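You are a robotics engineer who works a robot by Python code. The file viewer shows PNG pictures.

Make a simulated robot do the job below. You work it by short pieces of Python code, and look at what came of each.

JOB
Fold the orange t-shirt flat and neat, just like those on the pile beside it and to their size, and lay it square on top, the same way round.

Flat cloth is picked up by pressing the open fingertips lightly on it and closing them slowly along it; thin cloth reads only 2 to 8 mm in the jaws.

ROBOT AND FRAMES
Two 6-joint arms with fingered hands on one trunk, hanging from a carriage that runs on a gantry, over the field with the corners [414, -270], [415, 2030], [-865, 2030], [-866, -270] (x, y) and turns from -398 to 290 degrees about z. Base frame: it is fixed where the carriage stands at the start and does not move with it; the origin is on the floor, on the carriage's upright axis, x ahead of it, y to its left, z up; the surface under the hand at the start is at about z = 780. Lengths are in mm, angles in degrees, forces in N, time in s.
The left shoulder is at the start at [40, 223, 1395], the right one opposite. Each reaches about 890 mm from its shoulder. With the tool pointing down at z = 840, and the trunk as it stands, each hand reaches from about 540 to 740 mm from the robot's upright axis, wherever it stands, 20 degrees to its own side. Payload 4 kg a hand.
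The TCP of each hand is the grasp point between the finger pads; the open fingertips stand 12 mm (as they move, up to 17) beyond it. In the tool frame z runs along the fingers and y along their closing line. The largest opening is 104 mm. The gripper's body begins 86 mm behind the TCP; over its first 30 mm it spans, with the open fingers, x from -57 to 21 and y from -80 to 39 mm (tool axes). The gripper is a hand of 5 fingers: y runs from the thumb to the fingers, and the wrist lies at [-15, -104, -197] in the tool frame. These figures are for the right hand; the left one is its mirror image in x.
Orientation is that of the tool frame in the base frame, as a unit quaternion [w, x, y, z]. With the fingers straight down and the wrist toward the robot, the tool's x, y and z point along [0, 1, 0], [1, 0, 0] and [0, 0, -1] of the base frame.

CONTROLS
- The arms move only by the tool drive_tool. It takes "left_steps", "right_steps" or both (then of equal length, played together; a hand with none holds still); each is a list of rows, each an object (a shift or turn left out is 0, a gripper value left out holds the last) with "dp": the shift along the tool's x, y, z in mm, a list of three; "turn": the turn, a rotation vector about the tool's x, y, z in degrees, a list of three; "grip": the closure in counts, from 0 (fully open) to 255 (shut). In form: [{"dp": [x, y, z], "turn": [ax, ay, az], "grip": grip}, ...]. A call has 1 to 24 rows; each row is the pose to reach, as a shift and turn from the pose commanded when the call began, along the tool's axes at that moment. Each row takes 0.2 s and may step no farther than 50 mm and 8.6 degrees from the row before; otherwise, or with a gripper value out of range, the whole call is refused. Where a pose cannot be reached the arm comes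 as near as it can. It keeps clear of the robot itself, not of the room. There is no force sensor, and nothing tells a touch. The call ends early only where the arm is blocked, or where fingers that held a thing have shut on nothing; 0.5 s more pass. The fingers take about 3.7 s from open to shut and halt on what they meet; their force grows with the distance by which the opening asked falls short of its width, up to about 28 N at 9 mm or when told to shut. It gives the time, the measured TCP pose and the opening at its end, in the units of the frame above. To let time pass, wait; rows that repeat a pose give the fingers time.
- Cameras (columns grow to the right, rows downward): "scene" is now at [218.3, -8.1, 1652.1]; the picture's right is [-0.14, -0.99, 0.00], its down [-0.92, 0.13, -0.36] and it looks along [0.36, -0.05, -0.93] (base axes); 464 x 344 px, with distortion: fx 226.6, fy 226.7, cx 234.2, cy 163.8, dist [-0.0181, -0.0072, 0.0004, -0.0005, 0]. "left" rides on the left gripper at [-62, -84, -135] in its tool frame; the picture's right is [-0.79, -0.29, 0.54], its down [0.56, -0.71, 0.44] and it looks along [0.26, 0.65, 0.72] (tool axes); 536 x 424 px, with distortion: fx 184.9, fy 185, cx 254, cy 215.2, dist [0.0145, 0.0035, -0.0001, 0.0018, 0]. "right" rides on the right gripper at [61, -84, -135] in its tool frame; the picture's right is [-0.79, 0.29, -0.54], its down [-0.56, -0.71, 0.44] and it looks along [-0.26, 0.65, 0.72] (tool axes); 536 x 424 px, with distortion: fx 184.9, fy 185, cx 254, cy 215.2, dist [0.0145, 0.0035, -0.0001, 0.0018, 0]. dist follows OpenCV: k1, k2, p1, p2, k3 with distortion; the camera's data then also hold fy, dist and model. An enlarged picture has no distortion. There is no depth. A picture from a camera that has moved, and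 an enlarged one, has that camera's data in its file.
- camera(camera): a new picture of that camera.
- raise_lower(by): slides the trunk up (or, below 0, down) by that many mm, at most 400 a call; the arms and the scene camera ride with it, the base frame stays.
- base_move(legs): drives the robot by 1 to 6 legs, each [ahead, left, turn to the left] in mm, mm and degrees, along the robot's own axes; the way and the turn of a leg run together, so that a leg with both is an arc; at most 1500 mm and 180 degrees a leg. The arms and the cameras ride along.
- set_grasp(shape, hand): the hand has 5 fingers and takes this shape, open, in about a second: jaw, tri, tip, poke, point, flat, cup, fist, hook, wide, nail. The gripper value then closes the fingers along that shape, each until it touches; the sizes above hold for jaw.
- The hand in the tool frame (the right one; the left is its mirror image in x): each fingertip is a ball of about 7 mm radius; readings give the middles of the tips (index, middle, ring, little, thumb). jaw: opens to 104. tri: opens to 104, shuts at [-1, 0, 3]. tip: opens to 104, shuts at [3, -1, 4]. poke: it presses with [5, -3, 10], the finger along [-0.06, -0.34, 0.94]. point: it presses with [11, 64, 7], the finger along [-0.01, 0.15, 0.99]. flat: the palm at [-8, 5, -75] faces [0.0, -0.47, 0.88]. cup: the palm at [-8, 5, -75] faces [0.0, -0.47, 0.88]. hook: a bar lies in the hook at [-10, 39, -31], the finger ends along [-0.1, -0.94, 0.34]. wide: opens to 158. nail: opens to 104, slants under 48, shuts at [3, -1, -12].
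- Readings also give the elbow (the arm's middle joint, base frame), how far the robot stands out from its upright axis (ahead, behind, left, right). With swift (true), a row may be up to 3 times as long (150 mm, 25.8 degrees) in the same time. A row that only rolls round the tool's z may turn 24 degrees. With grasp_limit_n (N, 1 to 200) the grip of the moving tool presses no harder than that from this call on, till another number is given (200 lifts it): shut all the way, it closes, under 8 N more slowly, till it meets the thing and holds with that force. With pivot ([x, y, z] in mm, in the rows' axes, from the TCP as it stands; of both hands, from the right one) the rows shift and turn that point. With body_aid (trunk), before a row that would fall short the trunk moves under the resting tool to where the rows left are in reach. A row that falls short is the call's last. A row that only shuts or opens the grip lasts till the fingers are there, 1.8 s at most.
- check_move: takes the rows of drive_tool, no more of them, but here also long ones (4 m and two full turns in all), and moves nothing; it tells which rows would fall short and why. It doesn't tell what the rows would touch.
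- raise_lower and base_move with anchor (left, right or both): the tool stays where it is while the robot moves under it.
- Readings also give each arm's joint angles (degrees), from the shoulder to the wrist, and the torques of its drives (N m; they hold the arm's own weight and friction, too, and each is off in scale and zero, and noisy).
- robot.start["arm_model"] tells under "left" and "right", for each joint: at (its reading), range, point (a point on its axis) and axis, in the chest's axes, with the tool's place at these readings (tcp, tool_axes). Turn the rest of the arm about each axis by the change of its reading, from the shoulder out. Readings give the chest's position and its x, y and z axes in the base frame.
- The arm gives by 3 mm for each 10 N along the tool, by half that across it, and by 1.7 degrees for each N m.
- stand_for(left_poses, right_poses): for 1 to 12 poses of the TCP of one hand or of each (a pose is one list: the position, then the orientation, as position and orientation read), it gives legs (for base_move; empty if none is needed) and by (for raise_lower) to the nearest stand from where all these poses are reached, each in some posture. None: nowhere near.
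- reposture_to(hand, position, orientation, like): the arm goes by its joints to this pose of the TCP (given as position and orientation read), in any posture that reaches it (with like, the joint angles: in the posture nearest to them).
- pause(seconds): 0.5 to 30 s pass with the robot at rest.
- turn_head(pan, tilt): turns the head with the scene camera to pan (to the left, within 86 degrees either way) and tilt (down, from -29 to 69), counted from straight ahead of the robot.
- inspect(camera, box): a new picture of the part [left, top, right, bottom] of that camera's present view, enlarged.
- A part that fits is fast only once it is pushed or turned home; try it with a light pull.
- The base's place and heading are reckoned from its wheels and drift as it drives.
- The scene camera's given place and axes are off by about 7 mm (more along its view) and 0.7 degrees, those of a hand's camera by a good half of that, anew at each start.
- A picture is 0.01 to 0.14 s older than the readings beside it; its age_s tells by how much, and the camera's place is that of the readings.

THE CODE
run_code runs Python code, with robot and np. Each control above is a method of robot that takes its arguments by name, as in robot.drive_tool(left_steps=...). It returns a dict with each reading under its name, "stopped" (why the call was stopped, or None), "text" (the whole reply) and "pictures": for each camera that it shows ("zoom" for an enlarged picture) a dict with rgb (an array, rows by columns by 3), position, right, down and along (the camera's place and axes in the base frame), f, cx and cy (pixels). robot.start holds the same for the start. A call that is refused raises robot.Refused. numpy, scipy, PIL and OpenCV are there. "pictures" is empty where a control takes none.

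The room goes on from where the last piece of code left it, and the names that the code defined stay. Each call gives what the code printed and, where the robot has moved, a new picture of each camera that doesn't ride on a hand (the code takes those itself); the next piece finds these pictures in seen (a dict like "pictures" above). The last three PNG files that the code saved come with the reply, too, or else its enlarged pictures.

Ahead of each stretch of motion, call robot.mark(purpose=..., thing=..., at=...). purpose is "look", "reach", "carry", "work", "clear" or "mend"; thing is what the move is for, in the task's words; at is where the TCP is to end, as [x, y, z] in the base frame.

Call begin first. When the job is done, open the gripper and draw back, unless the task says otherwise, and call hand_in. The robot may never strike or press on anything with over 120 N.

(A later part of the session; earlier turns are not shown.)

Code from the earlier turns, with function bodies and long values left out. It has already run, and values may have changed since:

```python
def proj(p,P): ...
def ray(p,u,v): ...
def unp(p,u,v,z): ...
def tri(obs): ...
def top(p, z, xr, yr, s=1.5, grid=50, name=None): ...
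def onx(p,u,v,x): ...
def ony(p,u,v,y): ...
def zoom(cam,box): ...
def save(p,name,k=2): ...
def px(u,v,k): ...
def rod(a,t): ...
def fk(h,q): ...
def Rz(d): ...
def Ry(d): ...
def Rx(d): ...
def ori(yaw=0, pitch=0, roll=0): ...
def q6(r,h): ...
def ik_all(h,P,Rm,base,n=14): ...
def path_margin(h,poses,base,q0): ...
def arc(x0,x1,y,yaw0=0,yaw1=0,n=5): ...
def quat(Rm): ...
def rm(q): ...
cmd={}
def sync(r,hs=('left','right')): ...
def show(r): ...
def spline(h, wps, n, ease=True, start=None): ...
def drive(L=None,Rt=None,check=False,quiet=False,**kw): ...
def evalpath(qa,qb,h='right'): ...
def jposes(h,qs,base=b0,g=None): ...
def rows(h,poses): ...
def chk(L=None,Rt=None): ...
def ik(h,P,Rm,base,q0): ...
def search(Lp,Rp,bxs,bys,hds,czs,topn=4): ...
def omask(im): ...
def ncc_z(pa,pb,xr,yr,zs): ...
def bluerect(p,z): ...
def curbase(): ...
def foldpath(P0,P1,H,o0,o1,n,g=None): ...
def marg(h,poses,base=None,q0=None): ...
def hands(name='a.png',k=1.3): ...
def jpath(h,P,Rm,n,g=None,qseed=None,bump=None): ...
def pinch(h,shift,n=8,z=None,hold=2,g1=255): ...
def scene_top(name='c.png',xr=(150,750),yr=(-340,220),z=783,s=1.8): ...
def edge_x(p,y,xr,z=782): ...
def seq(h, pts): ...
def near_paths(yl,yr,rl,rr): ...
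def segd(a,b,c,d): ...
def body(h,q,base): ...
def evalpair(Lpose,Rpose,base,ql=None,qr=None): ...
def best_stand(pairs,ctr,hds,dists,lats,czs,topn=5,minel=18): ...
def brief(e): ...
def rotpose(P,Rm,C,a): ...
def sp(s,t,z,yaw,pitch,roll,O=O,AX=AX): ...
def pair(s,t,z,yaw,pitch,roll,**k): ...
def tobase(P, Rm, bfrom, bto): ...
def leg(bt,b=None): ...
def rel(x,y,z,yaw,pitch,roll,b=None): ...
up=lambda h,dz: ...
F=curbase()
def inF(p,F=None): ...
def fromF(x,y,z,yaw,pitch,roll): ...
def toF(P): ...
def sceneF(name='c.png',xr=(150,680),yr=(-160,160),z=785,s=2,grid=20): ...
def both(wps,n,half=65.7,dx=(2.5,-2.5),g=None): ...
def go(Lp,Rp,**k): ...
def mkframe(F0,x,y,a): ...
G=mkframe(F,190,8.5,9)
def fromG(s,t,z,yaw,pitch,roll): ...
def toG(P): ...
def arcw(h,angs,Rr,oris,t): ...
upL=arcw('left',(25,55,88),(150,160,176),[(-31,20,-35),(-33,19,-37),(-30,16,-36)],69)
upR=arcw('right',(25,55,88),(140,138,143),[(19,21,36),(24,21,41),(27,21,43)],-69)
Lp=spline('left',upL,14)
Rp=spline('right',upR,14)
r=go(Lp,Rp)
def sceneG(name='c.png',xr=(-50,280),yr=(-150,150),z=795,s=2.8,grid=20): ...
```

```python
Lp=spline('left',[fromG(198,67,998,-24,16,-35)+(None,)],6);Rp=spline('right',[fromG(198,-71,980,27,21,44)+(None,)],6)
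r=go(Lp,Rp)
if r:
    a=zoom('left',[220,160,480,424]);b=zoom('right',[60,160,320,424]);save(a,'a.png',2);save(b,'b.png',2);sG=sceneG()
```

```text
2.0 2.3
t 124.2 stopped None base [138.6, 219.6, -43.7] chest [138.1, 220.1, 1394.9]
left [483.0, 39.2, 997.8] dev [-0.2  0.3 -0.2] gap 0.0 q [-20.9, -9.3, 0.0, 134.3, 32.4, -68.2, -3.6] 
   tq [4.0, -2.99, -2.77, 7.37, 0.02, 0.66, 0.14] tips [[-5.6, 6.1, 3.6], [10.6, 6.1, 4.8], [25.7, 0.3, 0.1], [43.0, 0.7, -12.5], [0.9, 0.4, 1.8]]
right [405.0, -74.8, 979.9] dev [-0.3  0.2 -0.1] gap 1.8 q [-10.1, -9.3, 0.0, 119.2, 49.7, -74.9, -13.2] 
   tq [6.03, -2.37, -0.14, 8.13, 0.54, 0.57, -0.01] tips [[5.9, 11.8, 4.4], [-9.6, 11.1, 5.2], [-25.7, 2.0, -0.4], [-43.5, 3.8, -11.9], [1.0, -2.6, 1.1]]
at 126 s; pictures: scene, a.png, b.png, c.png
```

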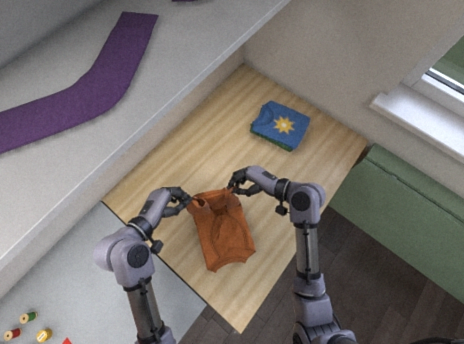

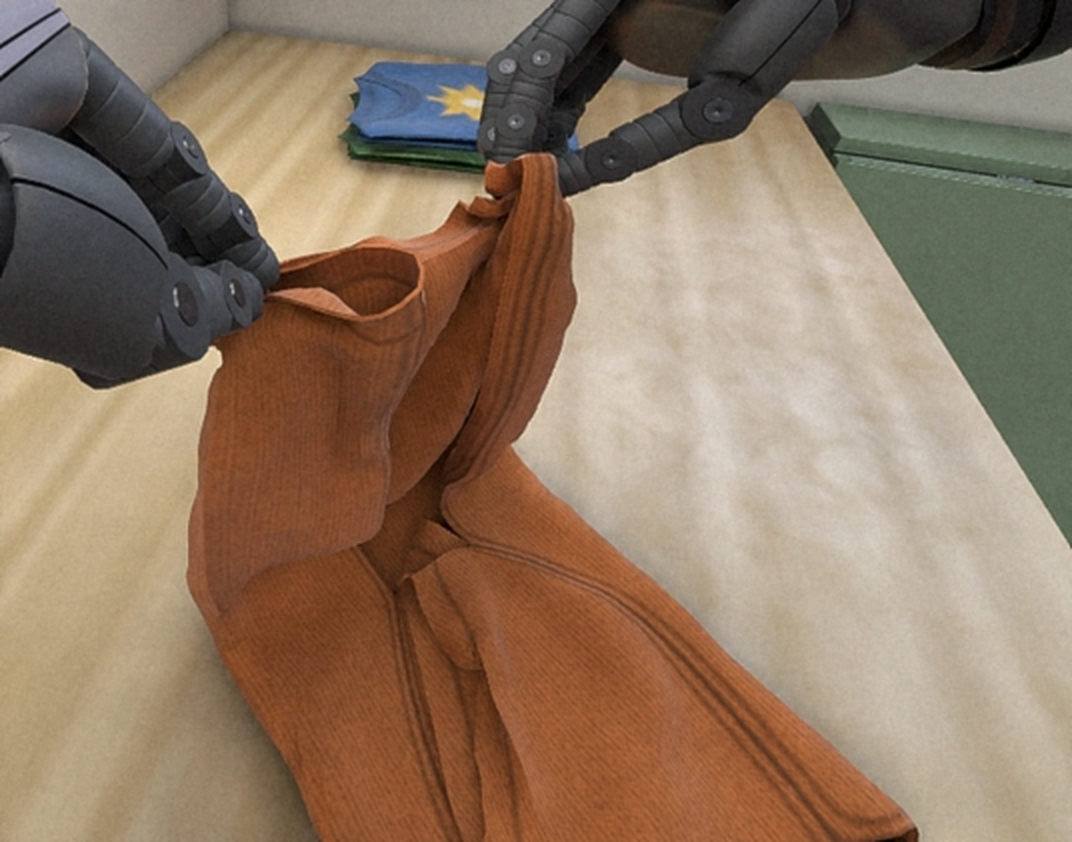

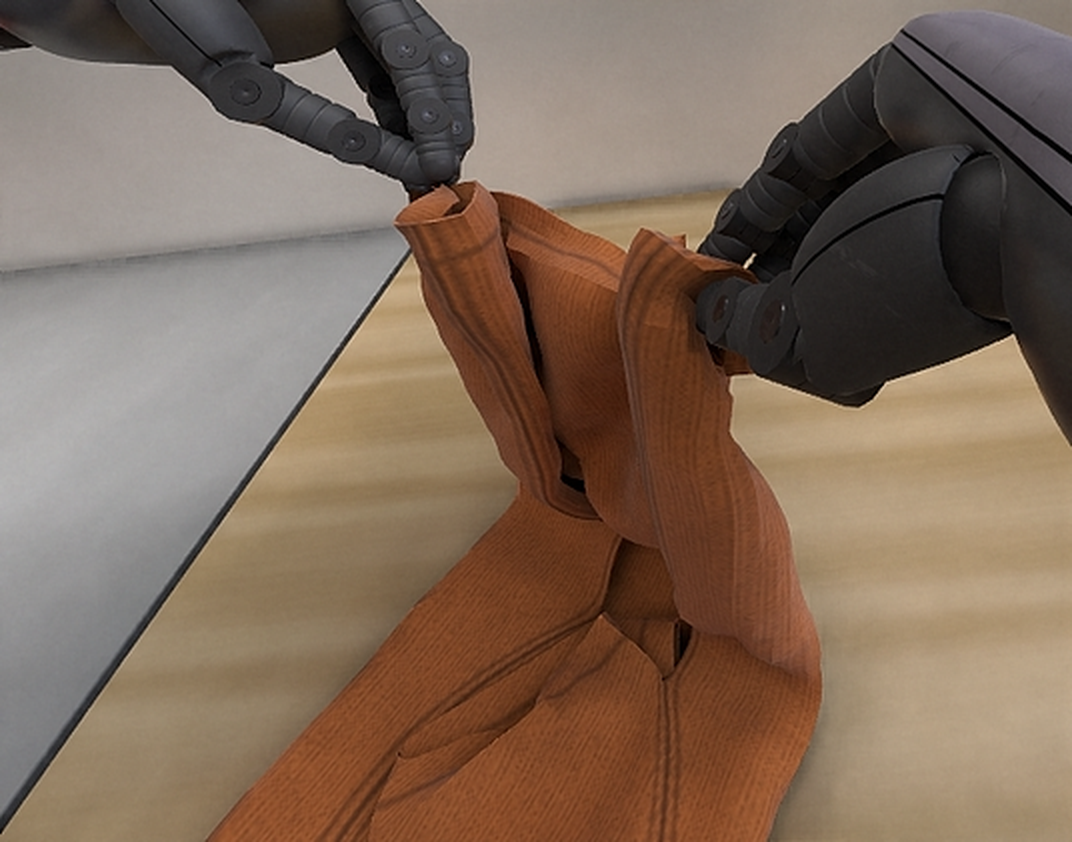

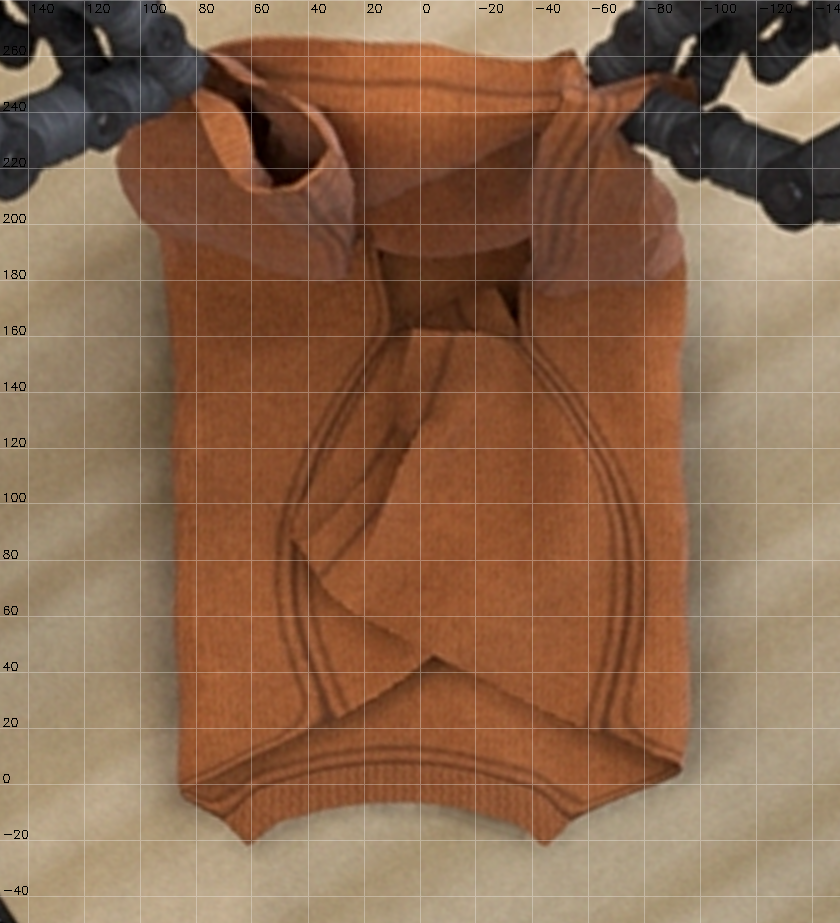

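```python
def layw(R0,t,oris,angs=(68,45,22,4.2)):
    out=[]
    for a_,o_ in zip(angs,oris):
        th=np.radians(a_);Rr_=R0*(1-0.14*np.sin(2*th)**2)
        out.append(fromG(200-Rr_*np.cos(th),t,796+Rr_*np.sin(th),*o_)+(None,))
    return out
dL=layw(198,66,[(-28,18,-36),(-30,20,-36),(-30,20,-34),(-28,20,-31)]);dR=layw(181,-72,[(25,21,42),(22,21,39),(19,21,35),(16,20,31)])
Lp=spline('left',dL,18);Rp=spline('right',dR,18)
print([toG(p[0]).round() for p in dL],[toG(p[0]).round() for p in dR])
print(marg('left',Lp),marg('right',Rp),[round(np.linalg.norm(x[0]-y[0])) for x,y in zip(Lp,Rp)]);print(chk(Lp,Rp)[0])
```

```text
[array([131.,  66., 967.]), array([ 80.,  66., 916.]), array([ 29.,  66., 865.]), array([  3.,  66., 810.])] [array([137., -72., 952.]), array([ 90., -72., 906.]), array([ 44., -72., 859.]), array([ 20., -72., 809.])]
[2.  1.9 1.9 2.1 2.4 3.  3.3 4.1 4.9 5.1 5.1 5.2 5.4 5.3 5.4 5.5 5.6 5.7] [2.3 2.3 2.4 2.5 2.7 2.8 2.8 3.  3.3 3.4 3.6 3.8 4.  4.  4.  4.1 4.1 4.2] [139, 139, 139, 139, 139, 139, 139, 139, 139, 139, 139, 139, 139, 139, 139, 139, 139, 139]
{}
at 130 s; pictures: scene
```

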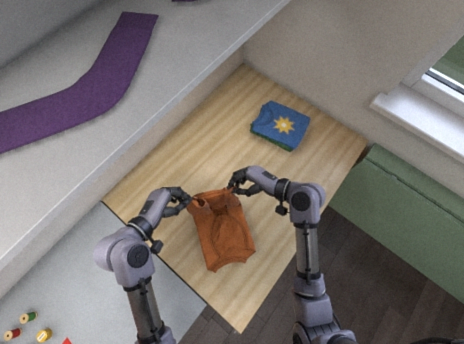

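```python
dL=layw(198,66,[(-27,18,-36),(-26,20,-36),(-25,20,-34),(-24,20,-31)])
Lp=spline('left',dL[:3],13);Rp=spline('right',dR[:3],13)
r=go(Lp,Rp)
if r:
    a=zoom('left',[220,140,480,400]);b=zoom('right',[60,140,320,400]);save(a,'a.png',2);save(b,'b.png',2);sG=sceneG()
```

```text
1.5 2.3
{'left hand would fall short': "row 7, 8, 9, 10, 11, 12, 13 (row 7: the arm would meet the robot's body; short by 26.0 mm and 1.0 degrees; another posture of the arm reaches the last pose; with body_aid the robot looks for a place from which the rows are in reach)"}
at 133 s; pictures: scene
```

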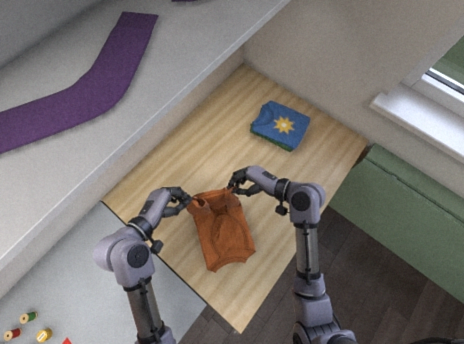

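```python
dL=layw(198,66,[(-28,18,-36),(-30,20,-36),(-30,20,-34),(-28,20,-31)])
Lp=spline('left',dL[:3],13);Rp=spline('right',dR[:3],13)
r=go(Lp,Rp)
if r:
    a=zoom('left',[220,140,480,400]);b=zoom('right',[60,140,320,400]);save(a,'a.png',2);save(b,'b.png',2);sG=sceneG()
```

```text
1.9 2.3
t 140.0 stopped None base [138.6, 219.6, -43.7] chest [138.3, 220.1, 1394.9]
left [343.1, 133.8, 864.2] dev [ 0.   0.2 -1. ] gap 0.0 q [-46.9, -6.3, 0.0, 123.1, 60.8, -43.2, -42.7] 
   tq [-3.21, -1.73, -3.01, 7.28, 0.23, -0.16, 0.22] tips [[-5.6, 6.1, 3.6], [10.6, 6.1, 4.8], [25.7, 0.3, 0.1], [43.0, 0.7, -12.5], [0.9, 0.4, 1.8]]
right [276.9, 12.1, 859.2] dev [-0.3  0.7 -0. ] gap 1.8 q [-38.3, -7.6, 0.0, 118.7, 58.7, -51.0, -42.0] 
   tq [-2.7, -1.8, -0.17, 8.11, 0.48, 0.28, -0.05] tips [[5.9, 11.8, 4.4], [-9.6, 11.1, 5.2], [-25.7, 2.0, -0.4], [-43.5, 3.8, -11.9], [0.9, -1.8, 0.9]]
at 142 s; pictures: scene, a.png, b.png, c.png
```

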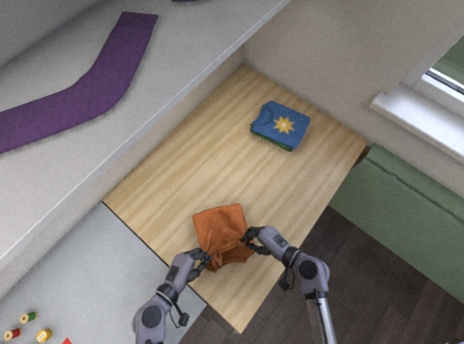

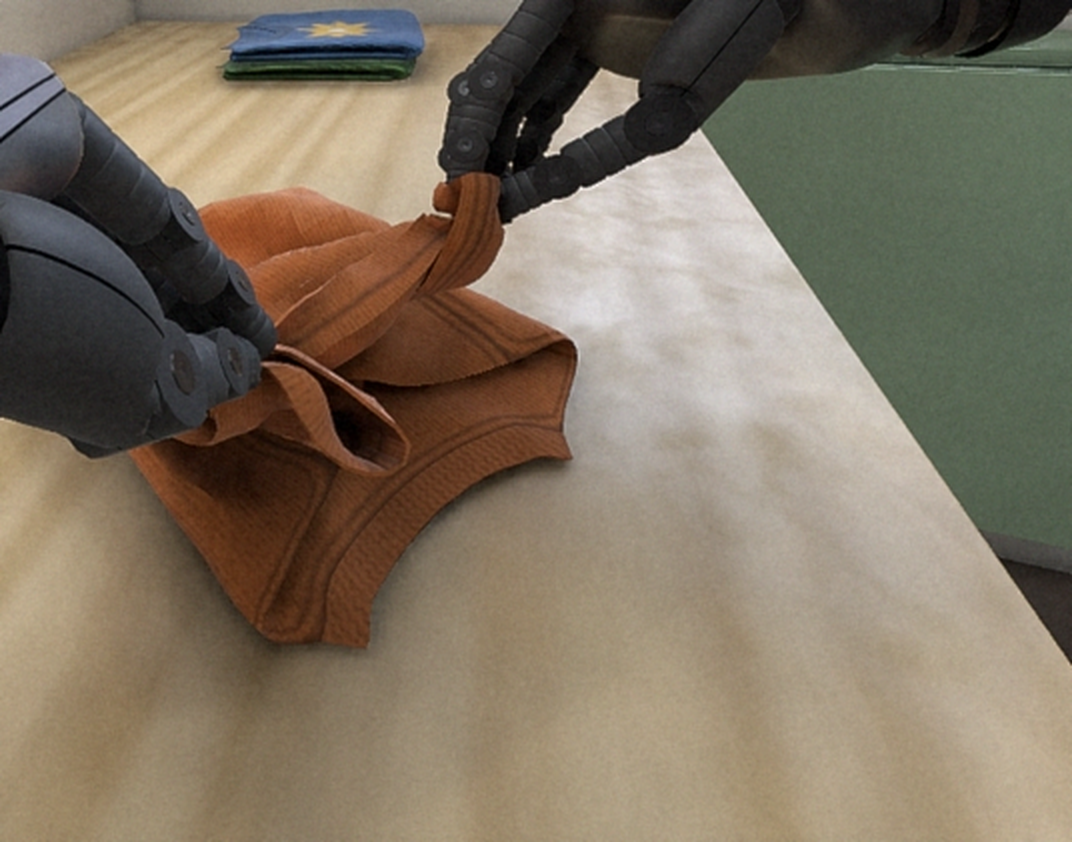

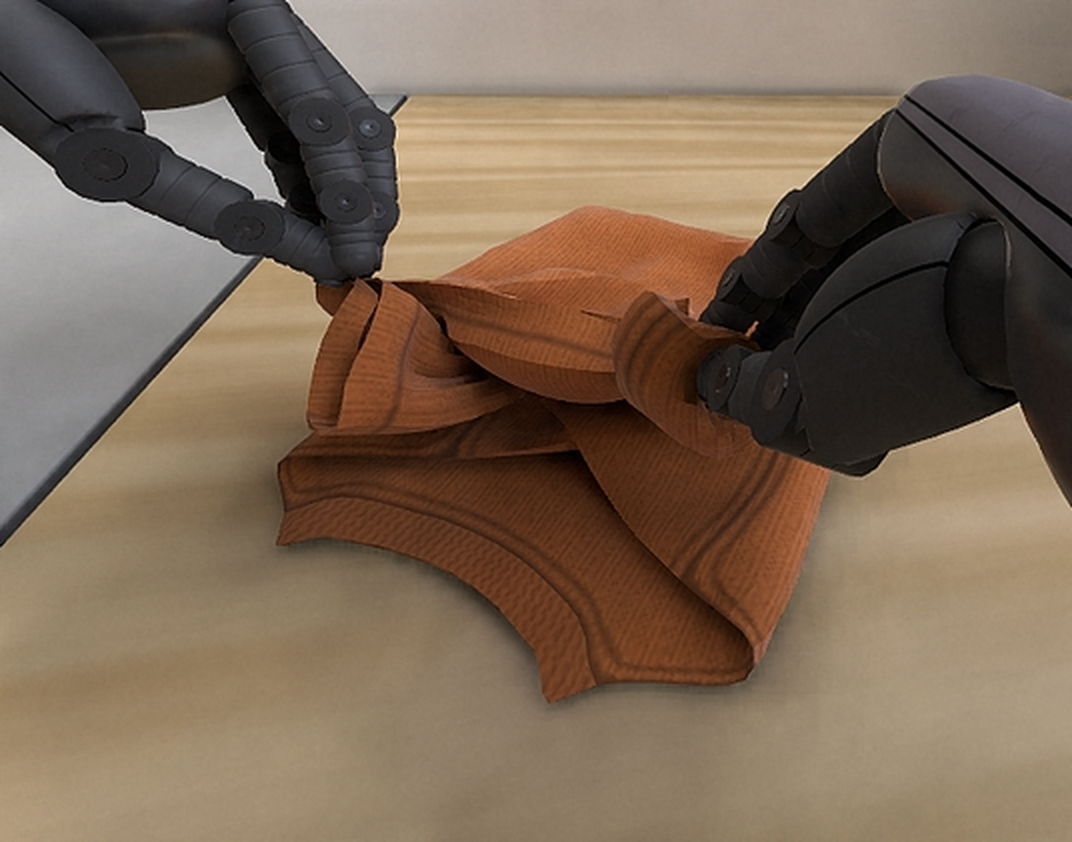

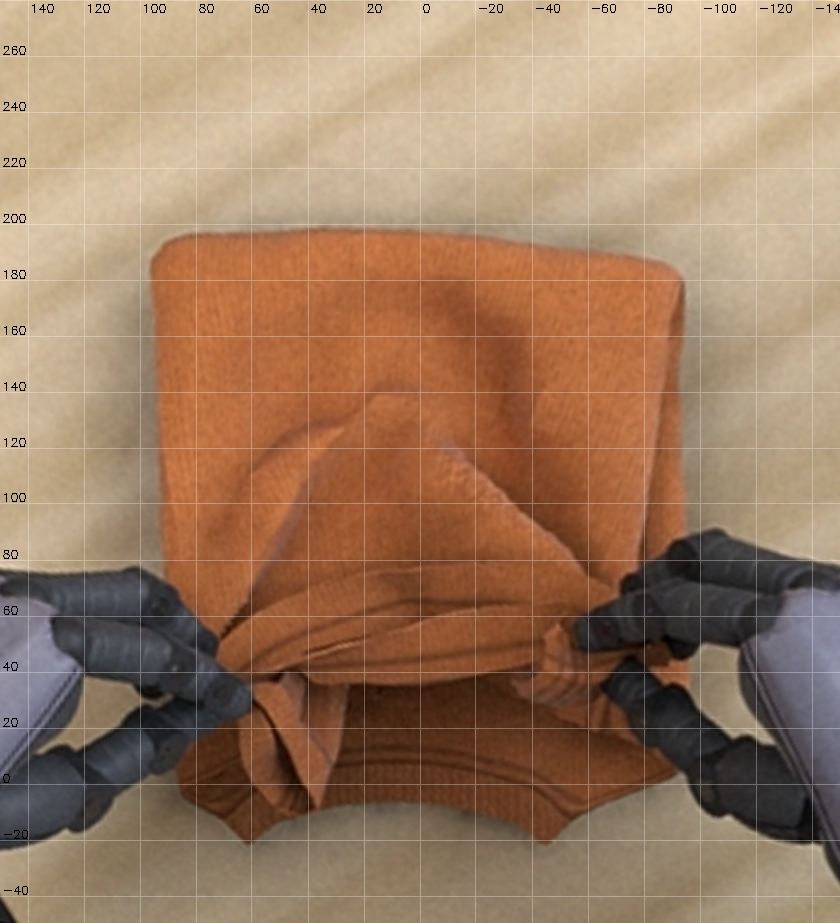

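```python
upL=[fromG(90,66,920,-30,20,-36)+(None,),fromG(165,66,972,-28,18,-36)+(None,),fromG(232,67,984,-24,16,-35)+(None,)]
upR=[fromG(100,-72,900,22,21,39)+(None,),fromG(168,-72,946,25,21,42)+(None,),fromG(232,-73,958,27,21,44)+(None,)]
Lp=spline('left',upL,13);Rp=spline('right',upR,13)
print([round(np.linalg.norm(x[0]-y[0])) for x,y in zip(Lp,Rp)])
r=go(Lp,Rp)
if r:
    a=zoom('left',[220,160,480,424]);b=zoom('right',[60,160,320,424]);save(a,'a.png',2);save(b,'b.png',2);sG=sceneG(xr=(-50,310),s=2.6)
```

```text
[139, 139, 139, 140, 140, 140, 140, 140, 141, 141, 142, 142, 142]
4.4 2.4
t 149.0 stopped None base [138.6, 219.6, -43.7] chest [138.2, 220.2, 1394.9]
left [511.5, 20.1, 983.9] dev [ 0.2  0.4 -0.1] gap 0.0 q [-15.7, -6.3, 0.0, 127.7, 33.7, -65.4, -2.3] 
   tq [5.27, -2.73, -3.14, 8.13, -0.1, 0.76, 0.19] tips [[-5.6, 6.1, 3.6], [10.6, 6.1, 4.8], [25.7, 0.3, 0.1], [43.0, 0.7, -12.5], [0.9, 0.4, 1.8]]
right [431.7, -95.2, 958.1] dev [-0.5  0.7  0.1] gap 1.8 q [-4.7, -8.4, 0.0, 110.3, 50.7, -72.0, -15.6] 
   tq [8.27, -2.63, -0.16, 8.05, 0.38, 0.64, -0.03] tips [[5.9, 11.8, 4.4], [-9.6, 11.1, 5.2], [-25.7, 2.0, -0.4], [-43.5, 3.8, -11.9], [0.8, -2.7, 1.3]]
at 151 s; pictures: scene, a.png, b.png, c.png
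```

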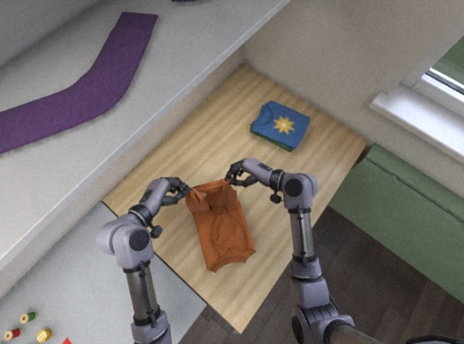

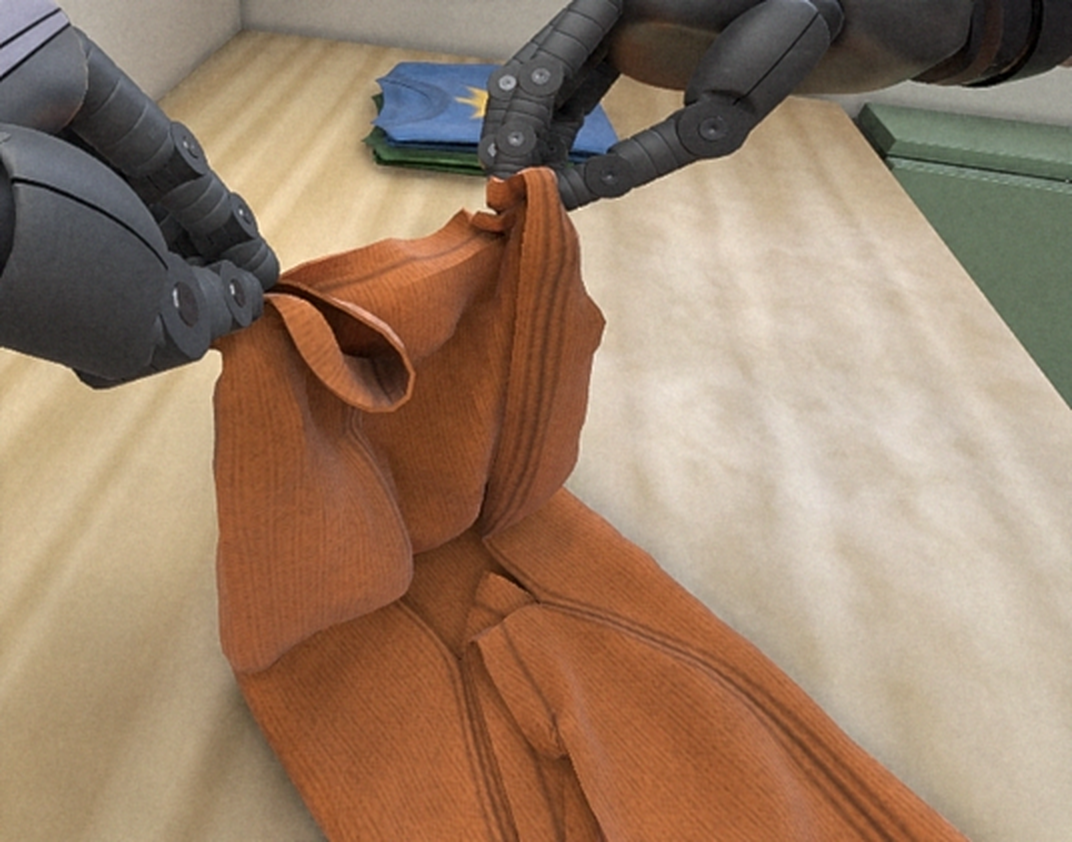

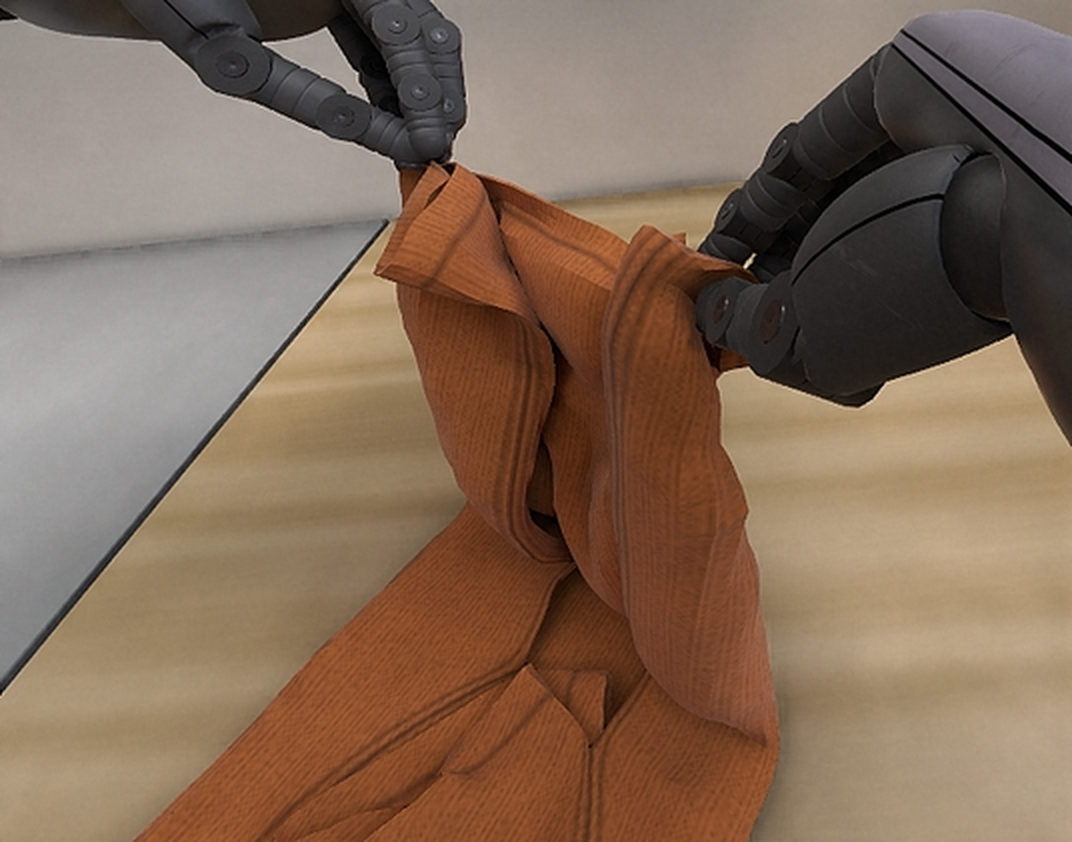

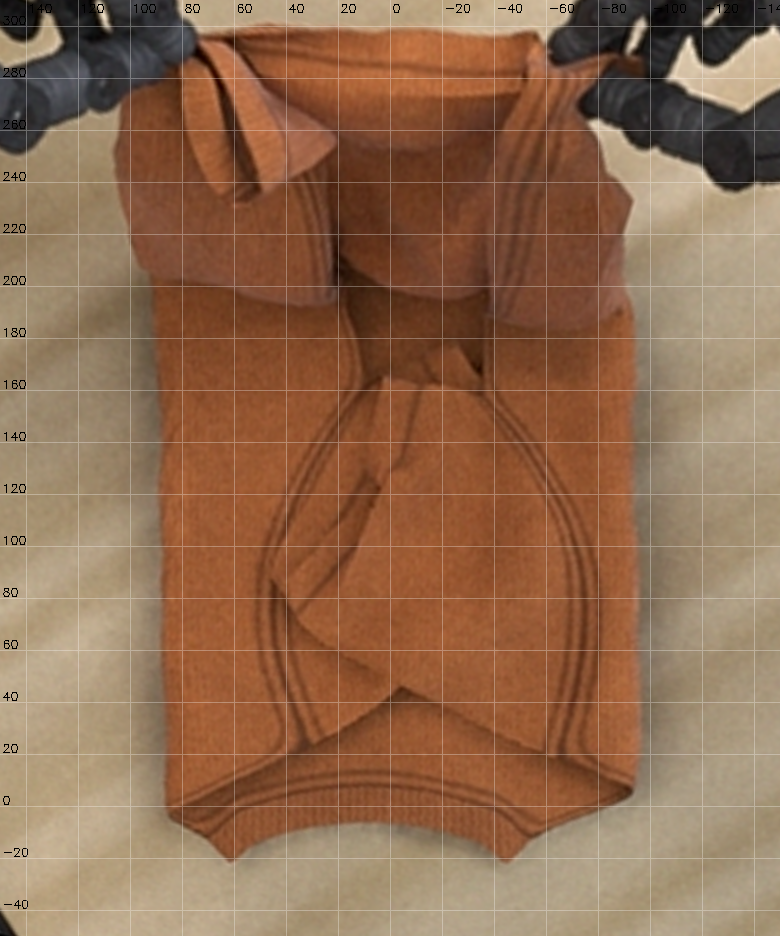

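```python
Lp=spline('left',[fromG(246,66,976,-23,16,-35)+(None,)],4);Rp=spline('right',[fromG(252,-72,938,27,21,43)+(None,)],4)
r=go(Lp,Rp,quiet=True)
if r:
    a=zoom('left',[220,160,480,424]);b=zoom('right',[60,160,320,424]);save(np.hstack([a['rgb'],b['rgb']]),'a.png',1.4);sG=sceneG(xr=(-50,330),s=2.4)
```

```text
5.1 3.3
at 158 s; pictures: scene, a.png, c.png
```

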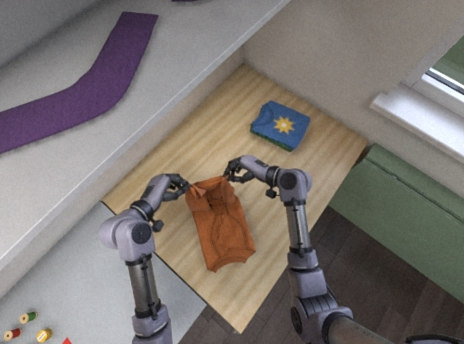

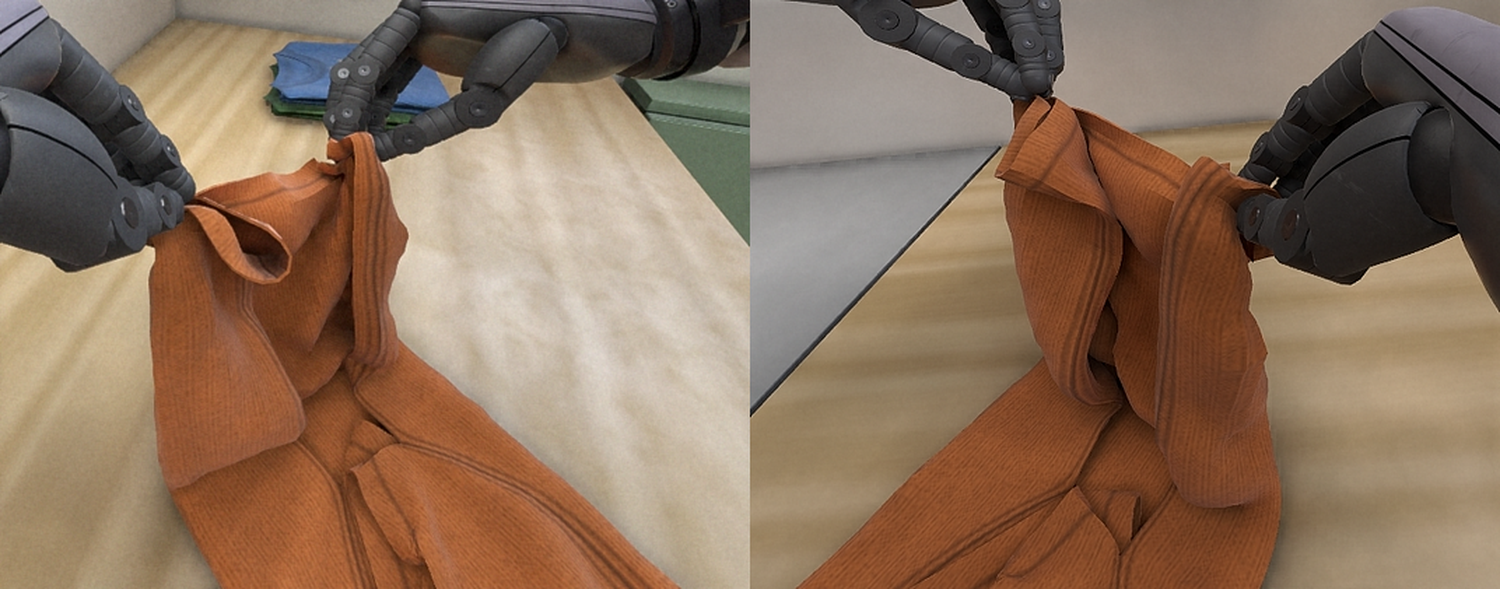

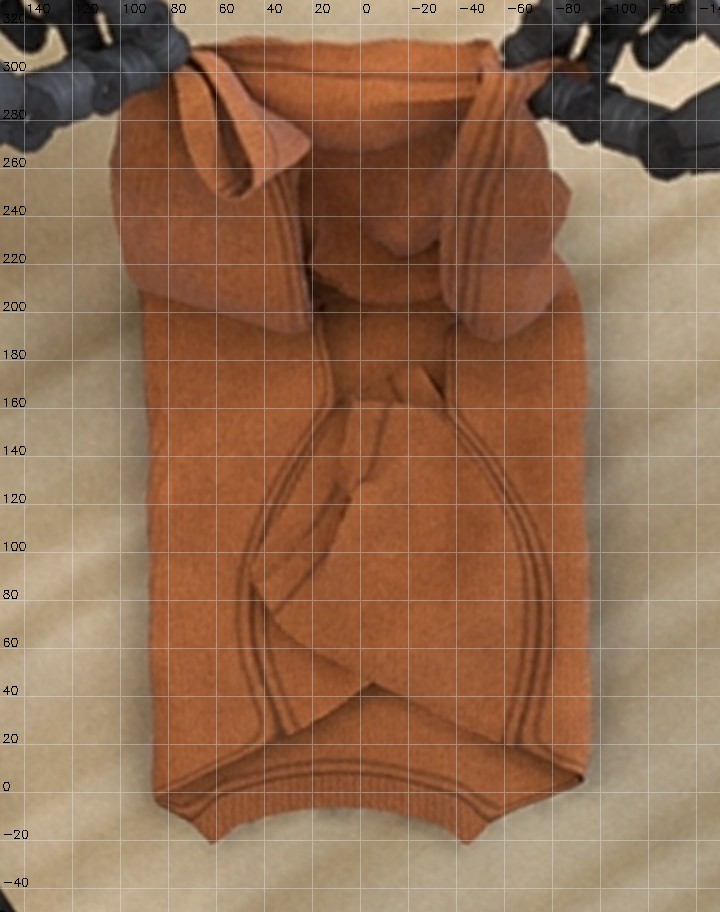

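```python
def layw(R0,t,oris,angs=(90,68,45,22,4.8),c=207):
    out=[]
    for a_,o_ in zip(angs,oris):
        th=np.radians(a_);Rr_=R0*(1-0.14*np.sin(2*th)**2)
        out.append(fromG(c-Rr_*np.cos(th),t,796+Rr_*np.sin(th),*o_)+(None,))
    return out
dL=layw(189,68,[(-25,16,-35),(-28,18,-36),(-30,20,-36),(-30,20,-34),(-27,20,-31)]);dR=layw(163,-73,[(27,21,43),(25,21,42),(22,21,39),(19,21,35),(16,20,31)])
Lp=spline('left',dL,22);Rp=spline('right',dR,22)
print([toG(p[0]).round() for p in dL],[toG(p[0]).round() for p in dR],[round(np.linalg.norm(x[0]-y[0])) for x,y in zip(Lp,Rp)])
robot.mark(purpose='work',thing='orange t-shirt, fold the hem up to the collar',at=[float(v) for v in fromG(30,0,811,0,0,0)[0]])
r=go(Lp,Rp)
if r:
    a=zoom('left',[220,140,480,400]);b=zoom('right',[60,140,320,400]);save(a,'a.png',2);save(b,'b.png',2);sG=sceneG()
```

```text
[array([207.,  68., 985.]), array([141.,  68., 959.]), array([ 92.,  68., 911.]), array([ 44.,  68., 862.]), array([ 19.,  68., 812.])] [array([207., -73., 959.]), array([150., -73., 937.]), array([108., -73., 895.]), array([ 66., -73., 853.]), array([ 45., -73., 810.])] [143, 143, 143, 143, 144, 144, 143, 143, 143, 143, 143, 143, 143, 143, 143, 143, 143, 143, 143, 143, 143, 143]
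4.2 3.0
t 163.0 stopped None base [138.6, 219.6, -43.7] chest [138.3, 220.1, 1394.9]
left [336.9, 140.2, 810.7] dev [ 0.5 -0.4 -1.1] gap 0.0 q [-45.1, -5.6, 0.0, 112.8, 68.8, -35.6, -54.6] 
   tq [-3.58, -1.67, -3.12, 6.2, 0.14, -0.25, 0.22] tips [[-5.6, 6.1, 3.6], [10.6, 6.1, 4.8], [25.7, 0.3, 0.1], [43.0, 0.7, -12.5], [0.9, 0.4, 1.8]]
right [278.4, 9.9, 809.4] dev [ 0.3  0.2 -0.2] gap 1.8 q [-36.1, -8.4, 0.0, 109.7, 59.8, -44.0, -49.7] 
   tq [-2.51, -2.05, -0.35, 7.76, 0.19, 0.06, 0.03] tips [[5.9, 11.8, 4.4], [-9.6, 11.1, 5.2], [-25.7, 2.0, -0.4], [-43.5, 3.8, -11.9], [0.4, -2.3, 1.2]]
at 164 s; pictures: scene, a.png, b.png, c.png
```

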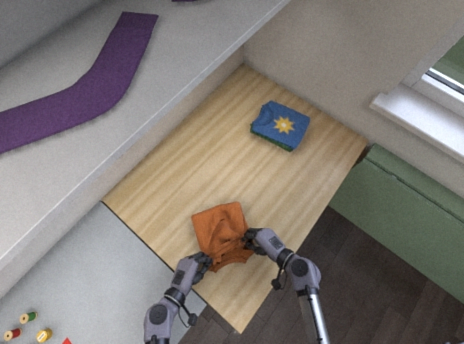

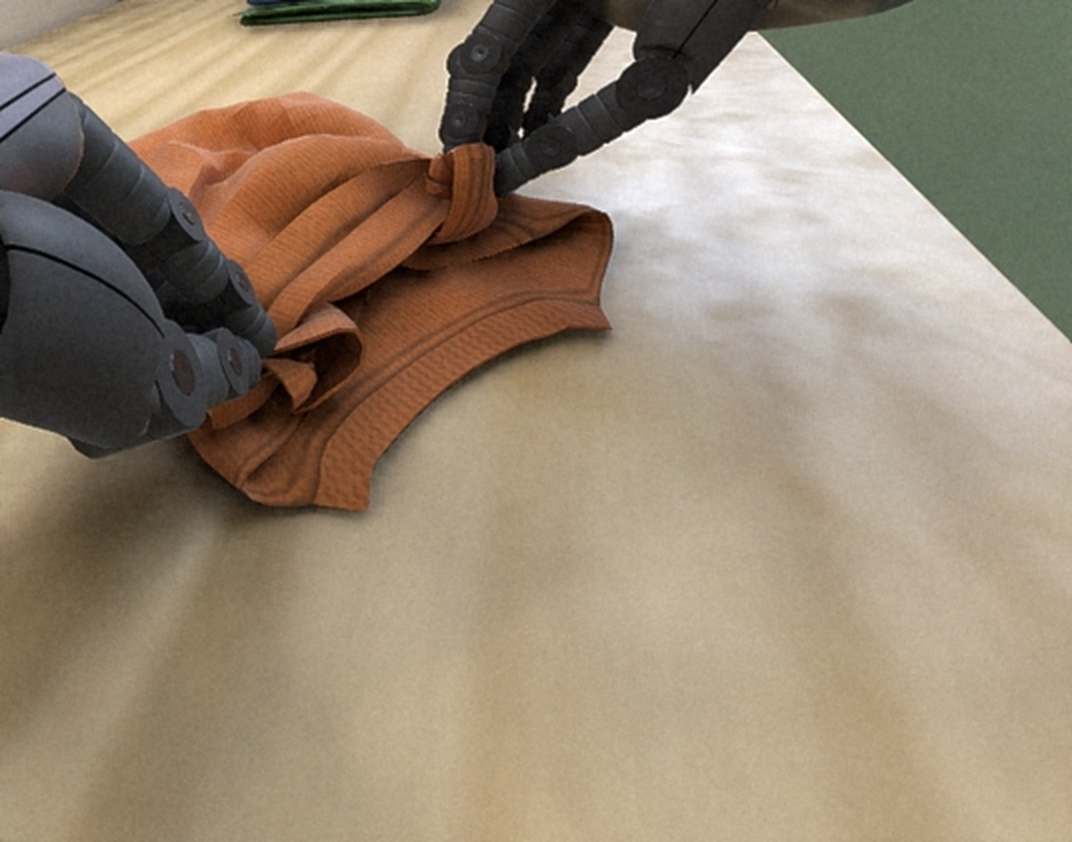

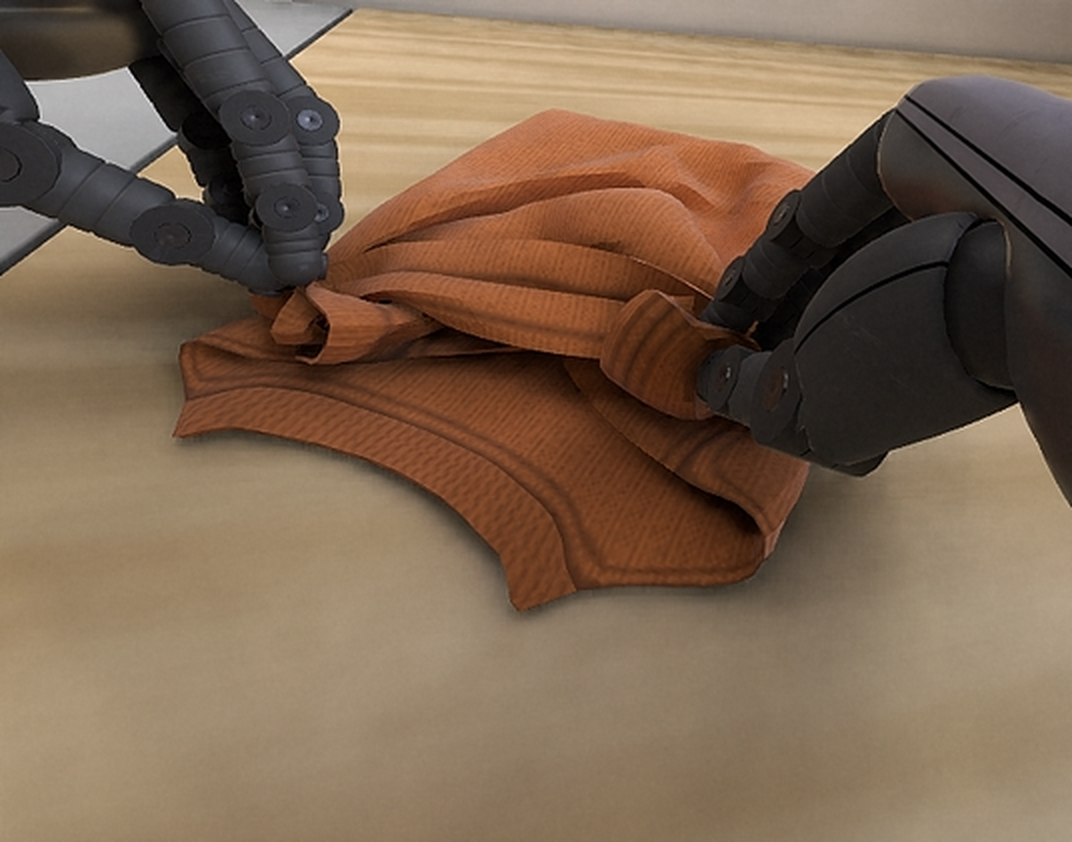

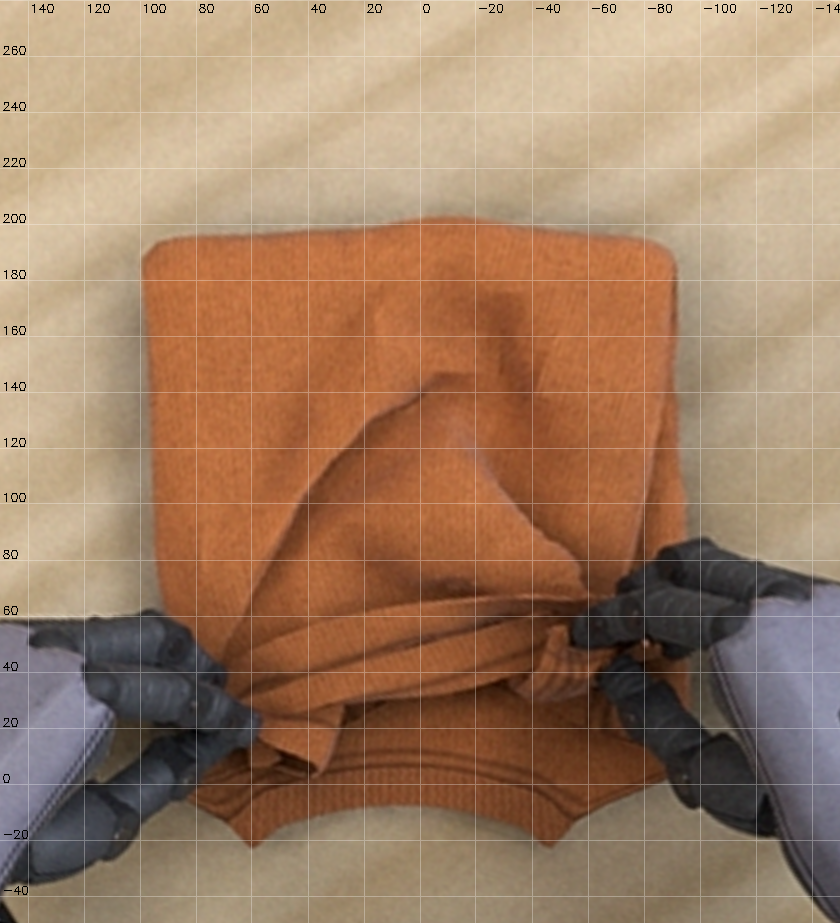

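```python
def seqG(h,pts):
    P,Rm=cmd[h];return [(P+Rz(G[2])@np.array(p[:3],float),Rm,p[3]) for p in pts]
robot.mark(purpose='clear',thing='orange t-shirt, hem',at=[float(v) for v in fromG(0,0,860,0,0,0)[0]])
Lp=seqG('left',[(-1,0,0,240),(-3,1,0,222),(-6,2,1,204),(-10,4,2,190),(-16,7,3,185),(-23,11,6,185),(-29,16,14,185),(-32,20,28,185),(-33,24,45,185)])
Rp=seqG('right',[(-1,0,0,240),(-4,-1,0,222),(-9,-2,0,204),(-16,-4,1,190),(-26,-7,1,185),(-37,-10,3,185),(-47,-14,10,185),(-54,-18,26,185),(-57,-22,47,185)])
r=go(Lp,Rp)
if r:
    a=zoom('left',[220,160,480,400]);b=zoom('right',[60,160,320,400]);save(a,'a.png',2);save(b,'b.png',2);sG=sceneG()
```

```text
5.7 3.3
t 166.2 stopped None base [138.6, 219.6, -43.7] chest [138.2, 220.0, 1394.9]
left [322.9, 178.7, 856.3] dev [ 0.2 -0.3 -0.5] gap 29.5 q [-54.6, -2.5, 0.0, 123.6, 69.6, -35.3, -51.8] 
   tq [-5.78, -1.2, -3.2, 6.9, 0.19, -0.18, 0.21] tips [[-7.4, 21.8, 4.1], [9.9, 21.8, 4.1], [27.7, 22.9, 0.4], [48.6, 22.4, -12.1], [0.9, -22.1, 2.6]]
right [218.8, 23.7, 856.4] dev [ 0.2 -0.  -0.2] gap 27.5 q [-47.7, -3.0, 0.0, 122.7, 62.9, -43.6, -46.8] 
   tq [-5.12, -0.71, -0.31, 7.96, 0.24, 0.07, -0.02] tips [[7.0, 22.0, 3.7], [-9.6, 20.8, 3.9], [-28.1, 21.9, 0.7], [-49.0, 21.5, -12.4], [0.3, -22.0, 3.3]]
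at 166 s; pictures: scene, a.png, b.png, c.png
```

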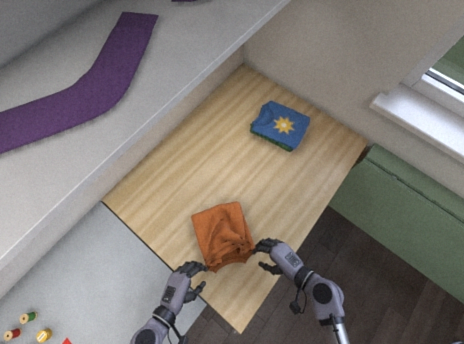

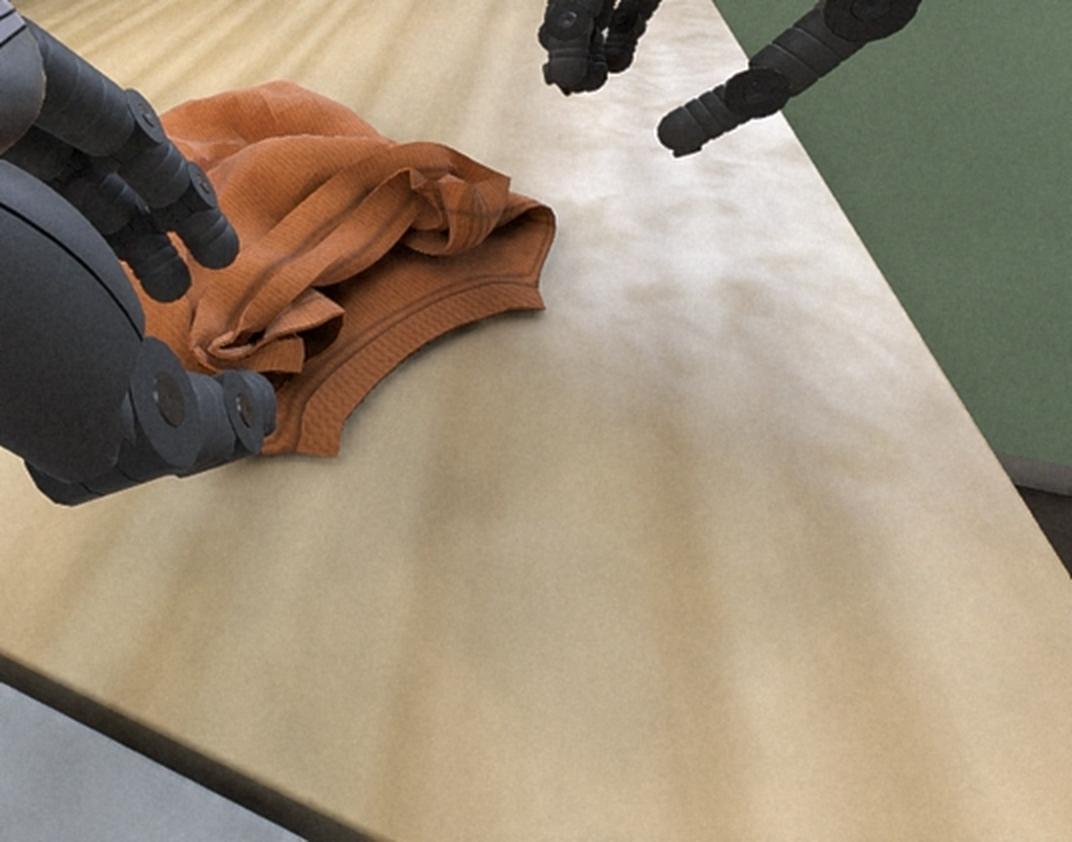

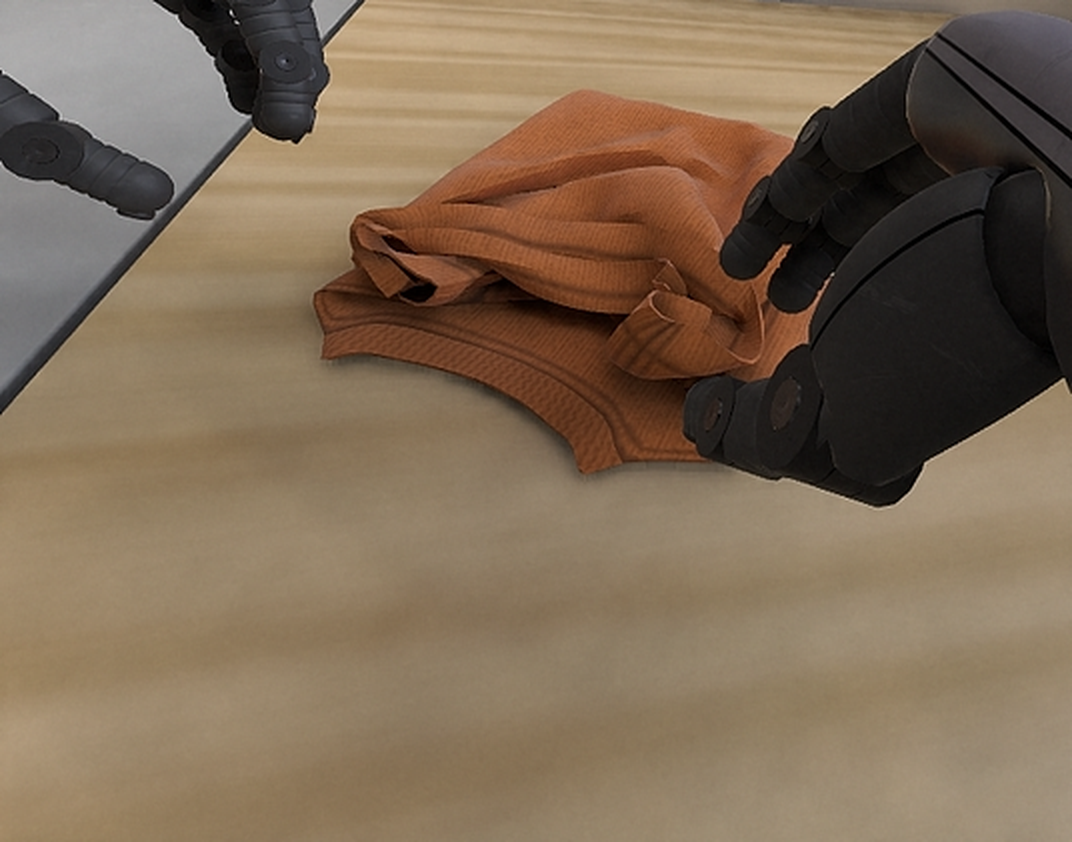

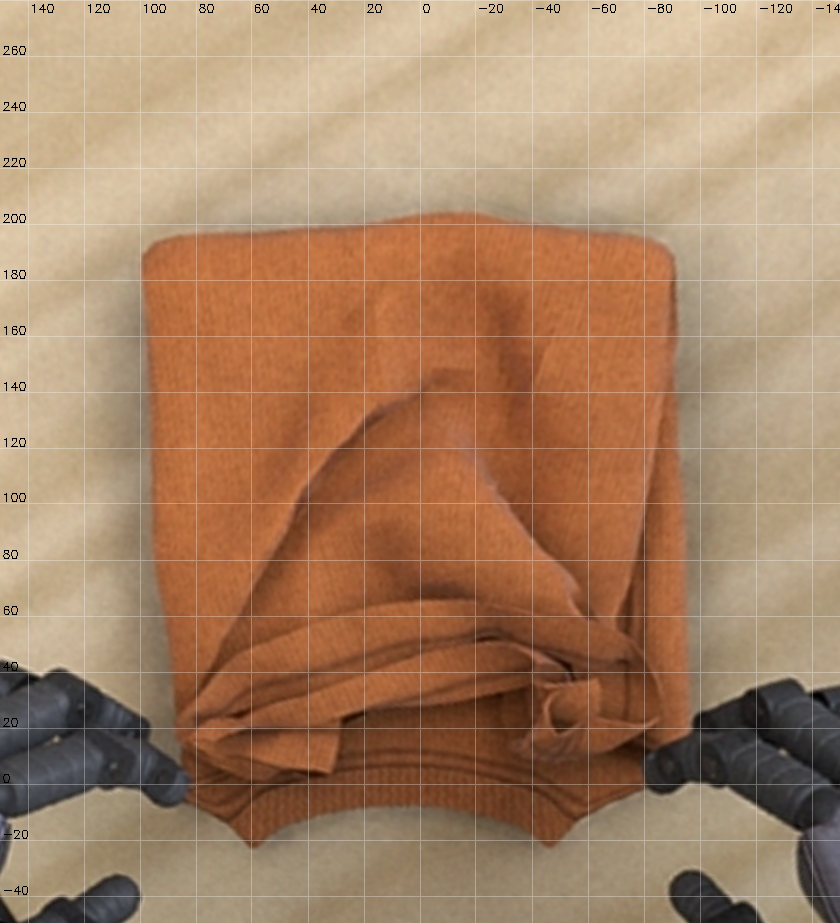

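```python
a=zoom('left',[255,175,375,285]);b=zoom('right',[135,175,265,285]);save(a,'a.png',2.4);save(b,'b.png',2.4)
c=zoom('scene',[188,198,262,274]);save(c,'c.png',2.8)
```

```text
at 166 s; pictures: a.png, b.png, c.png
```

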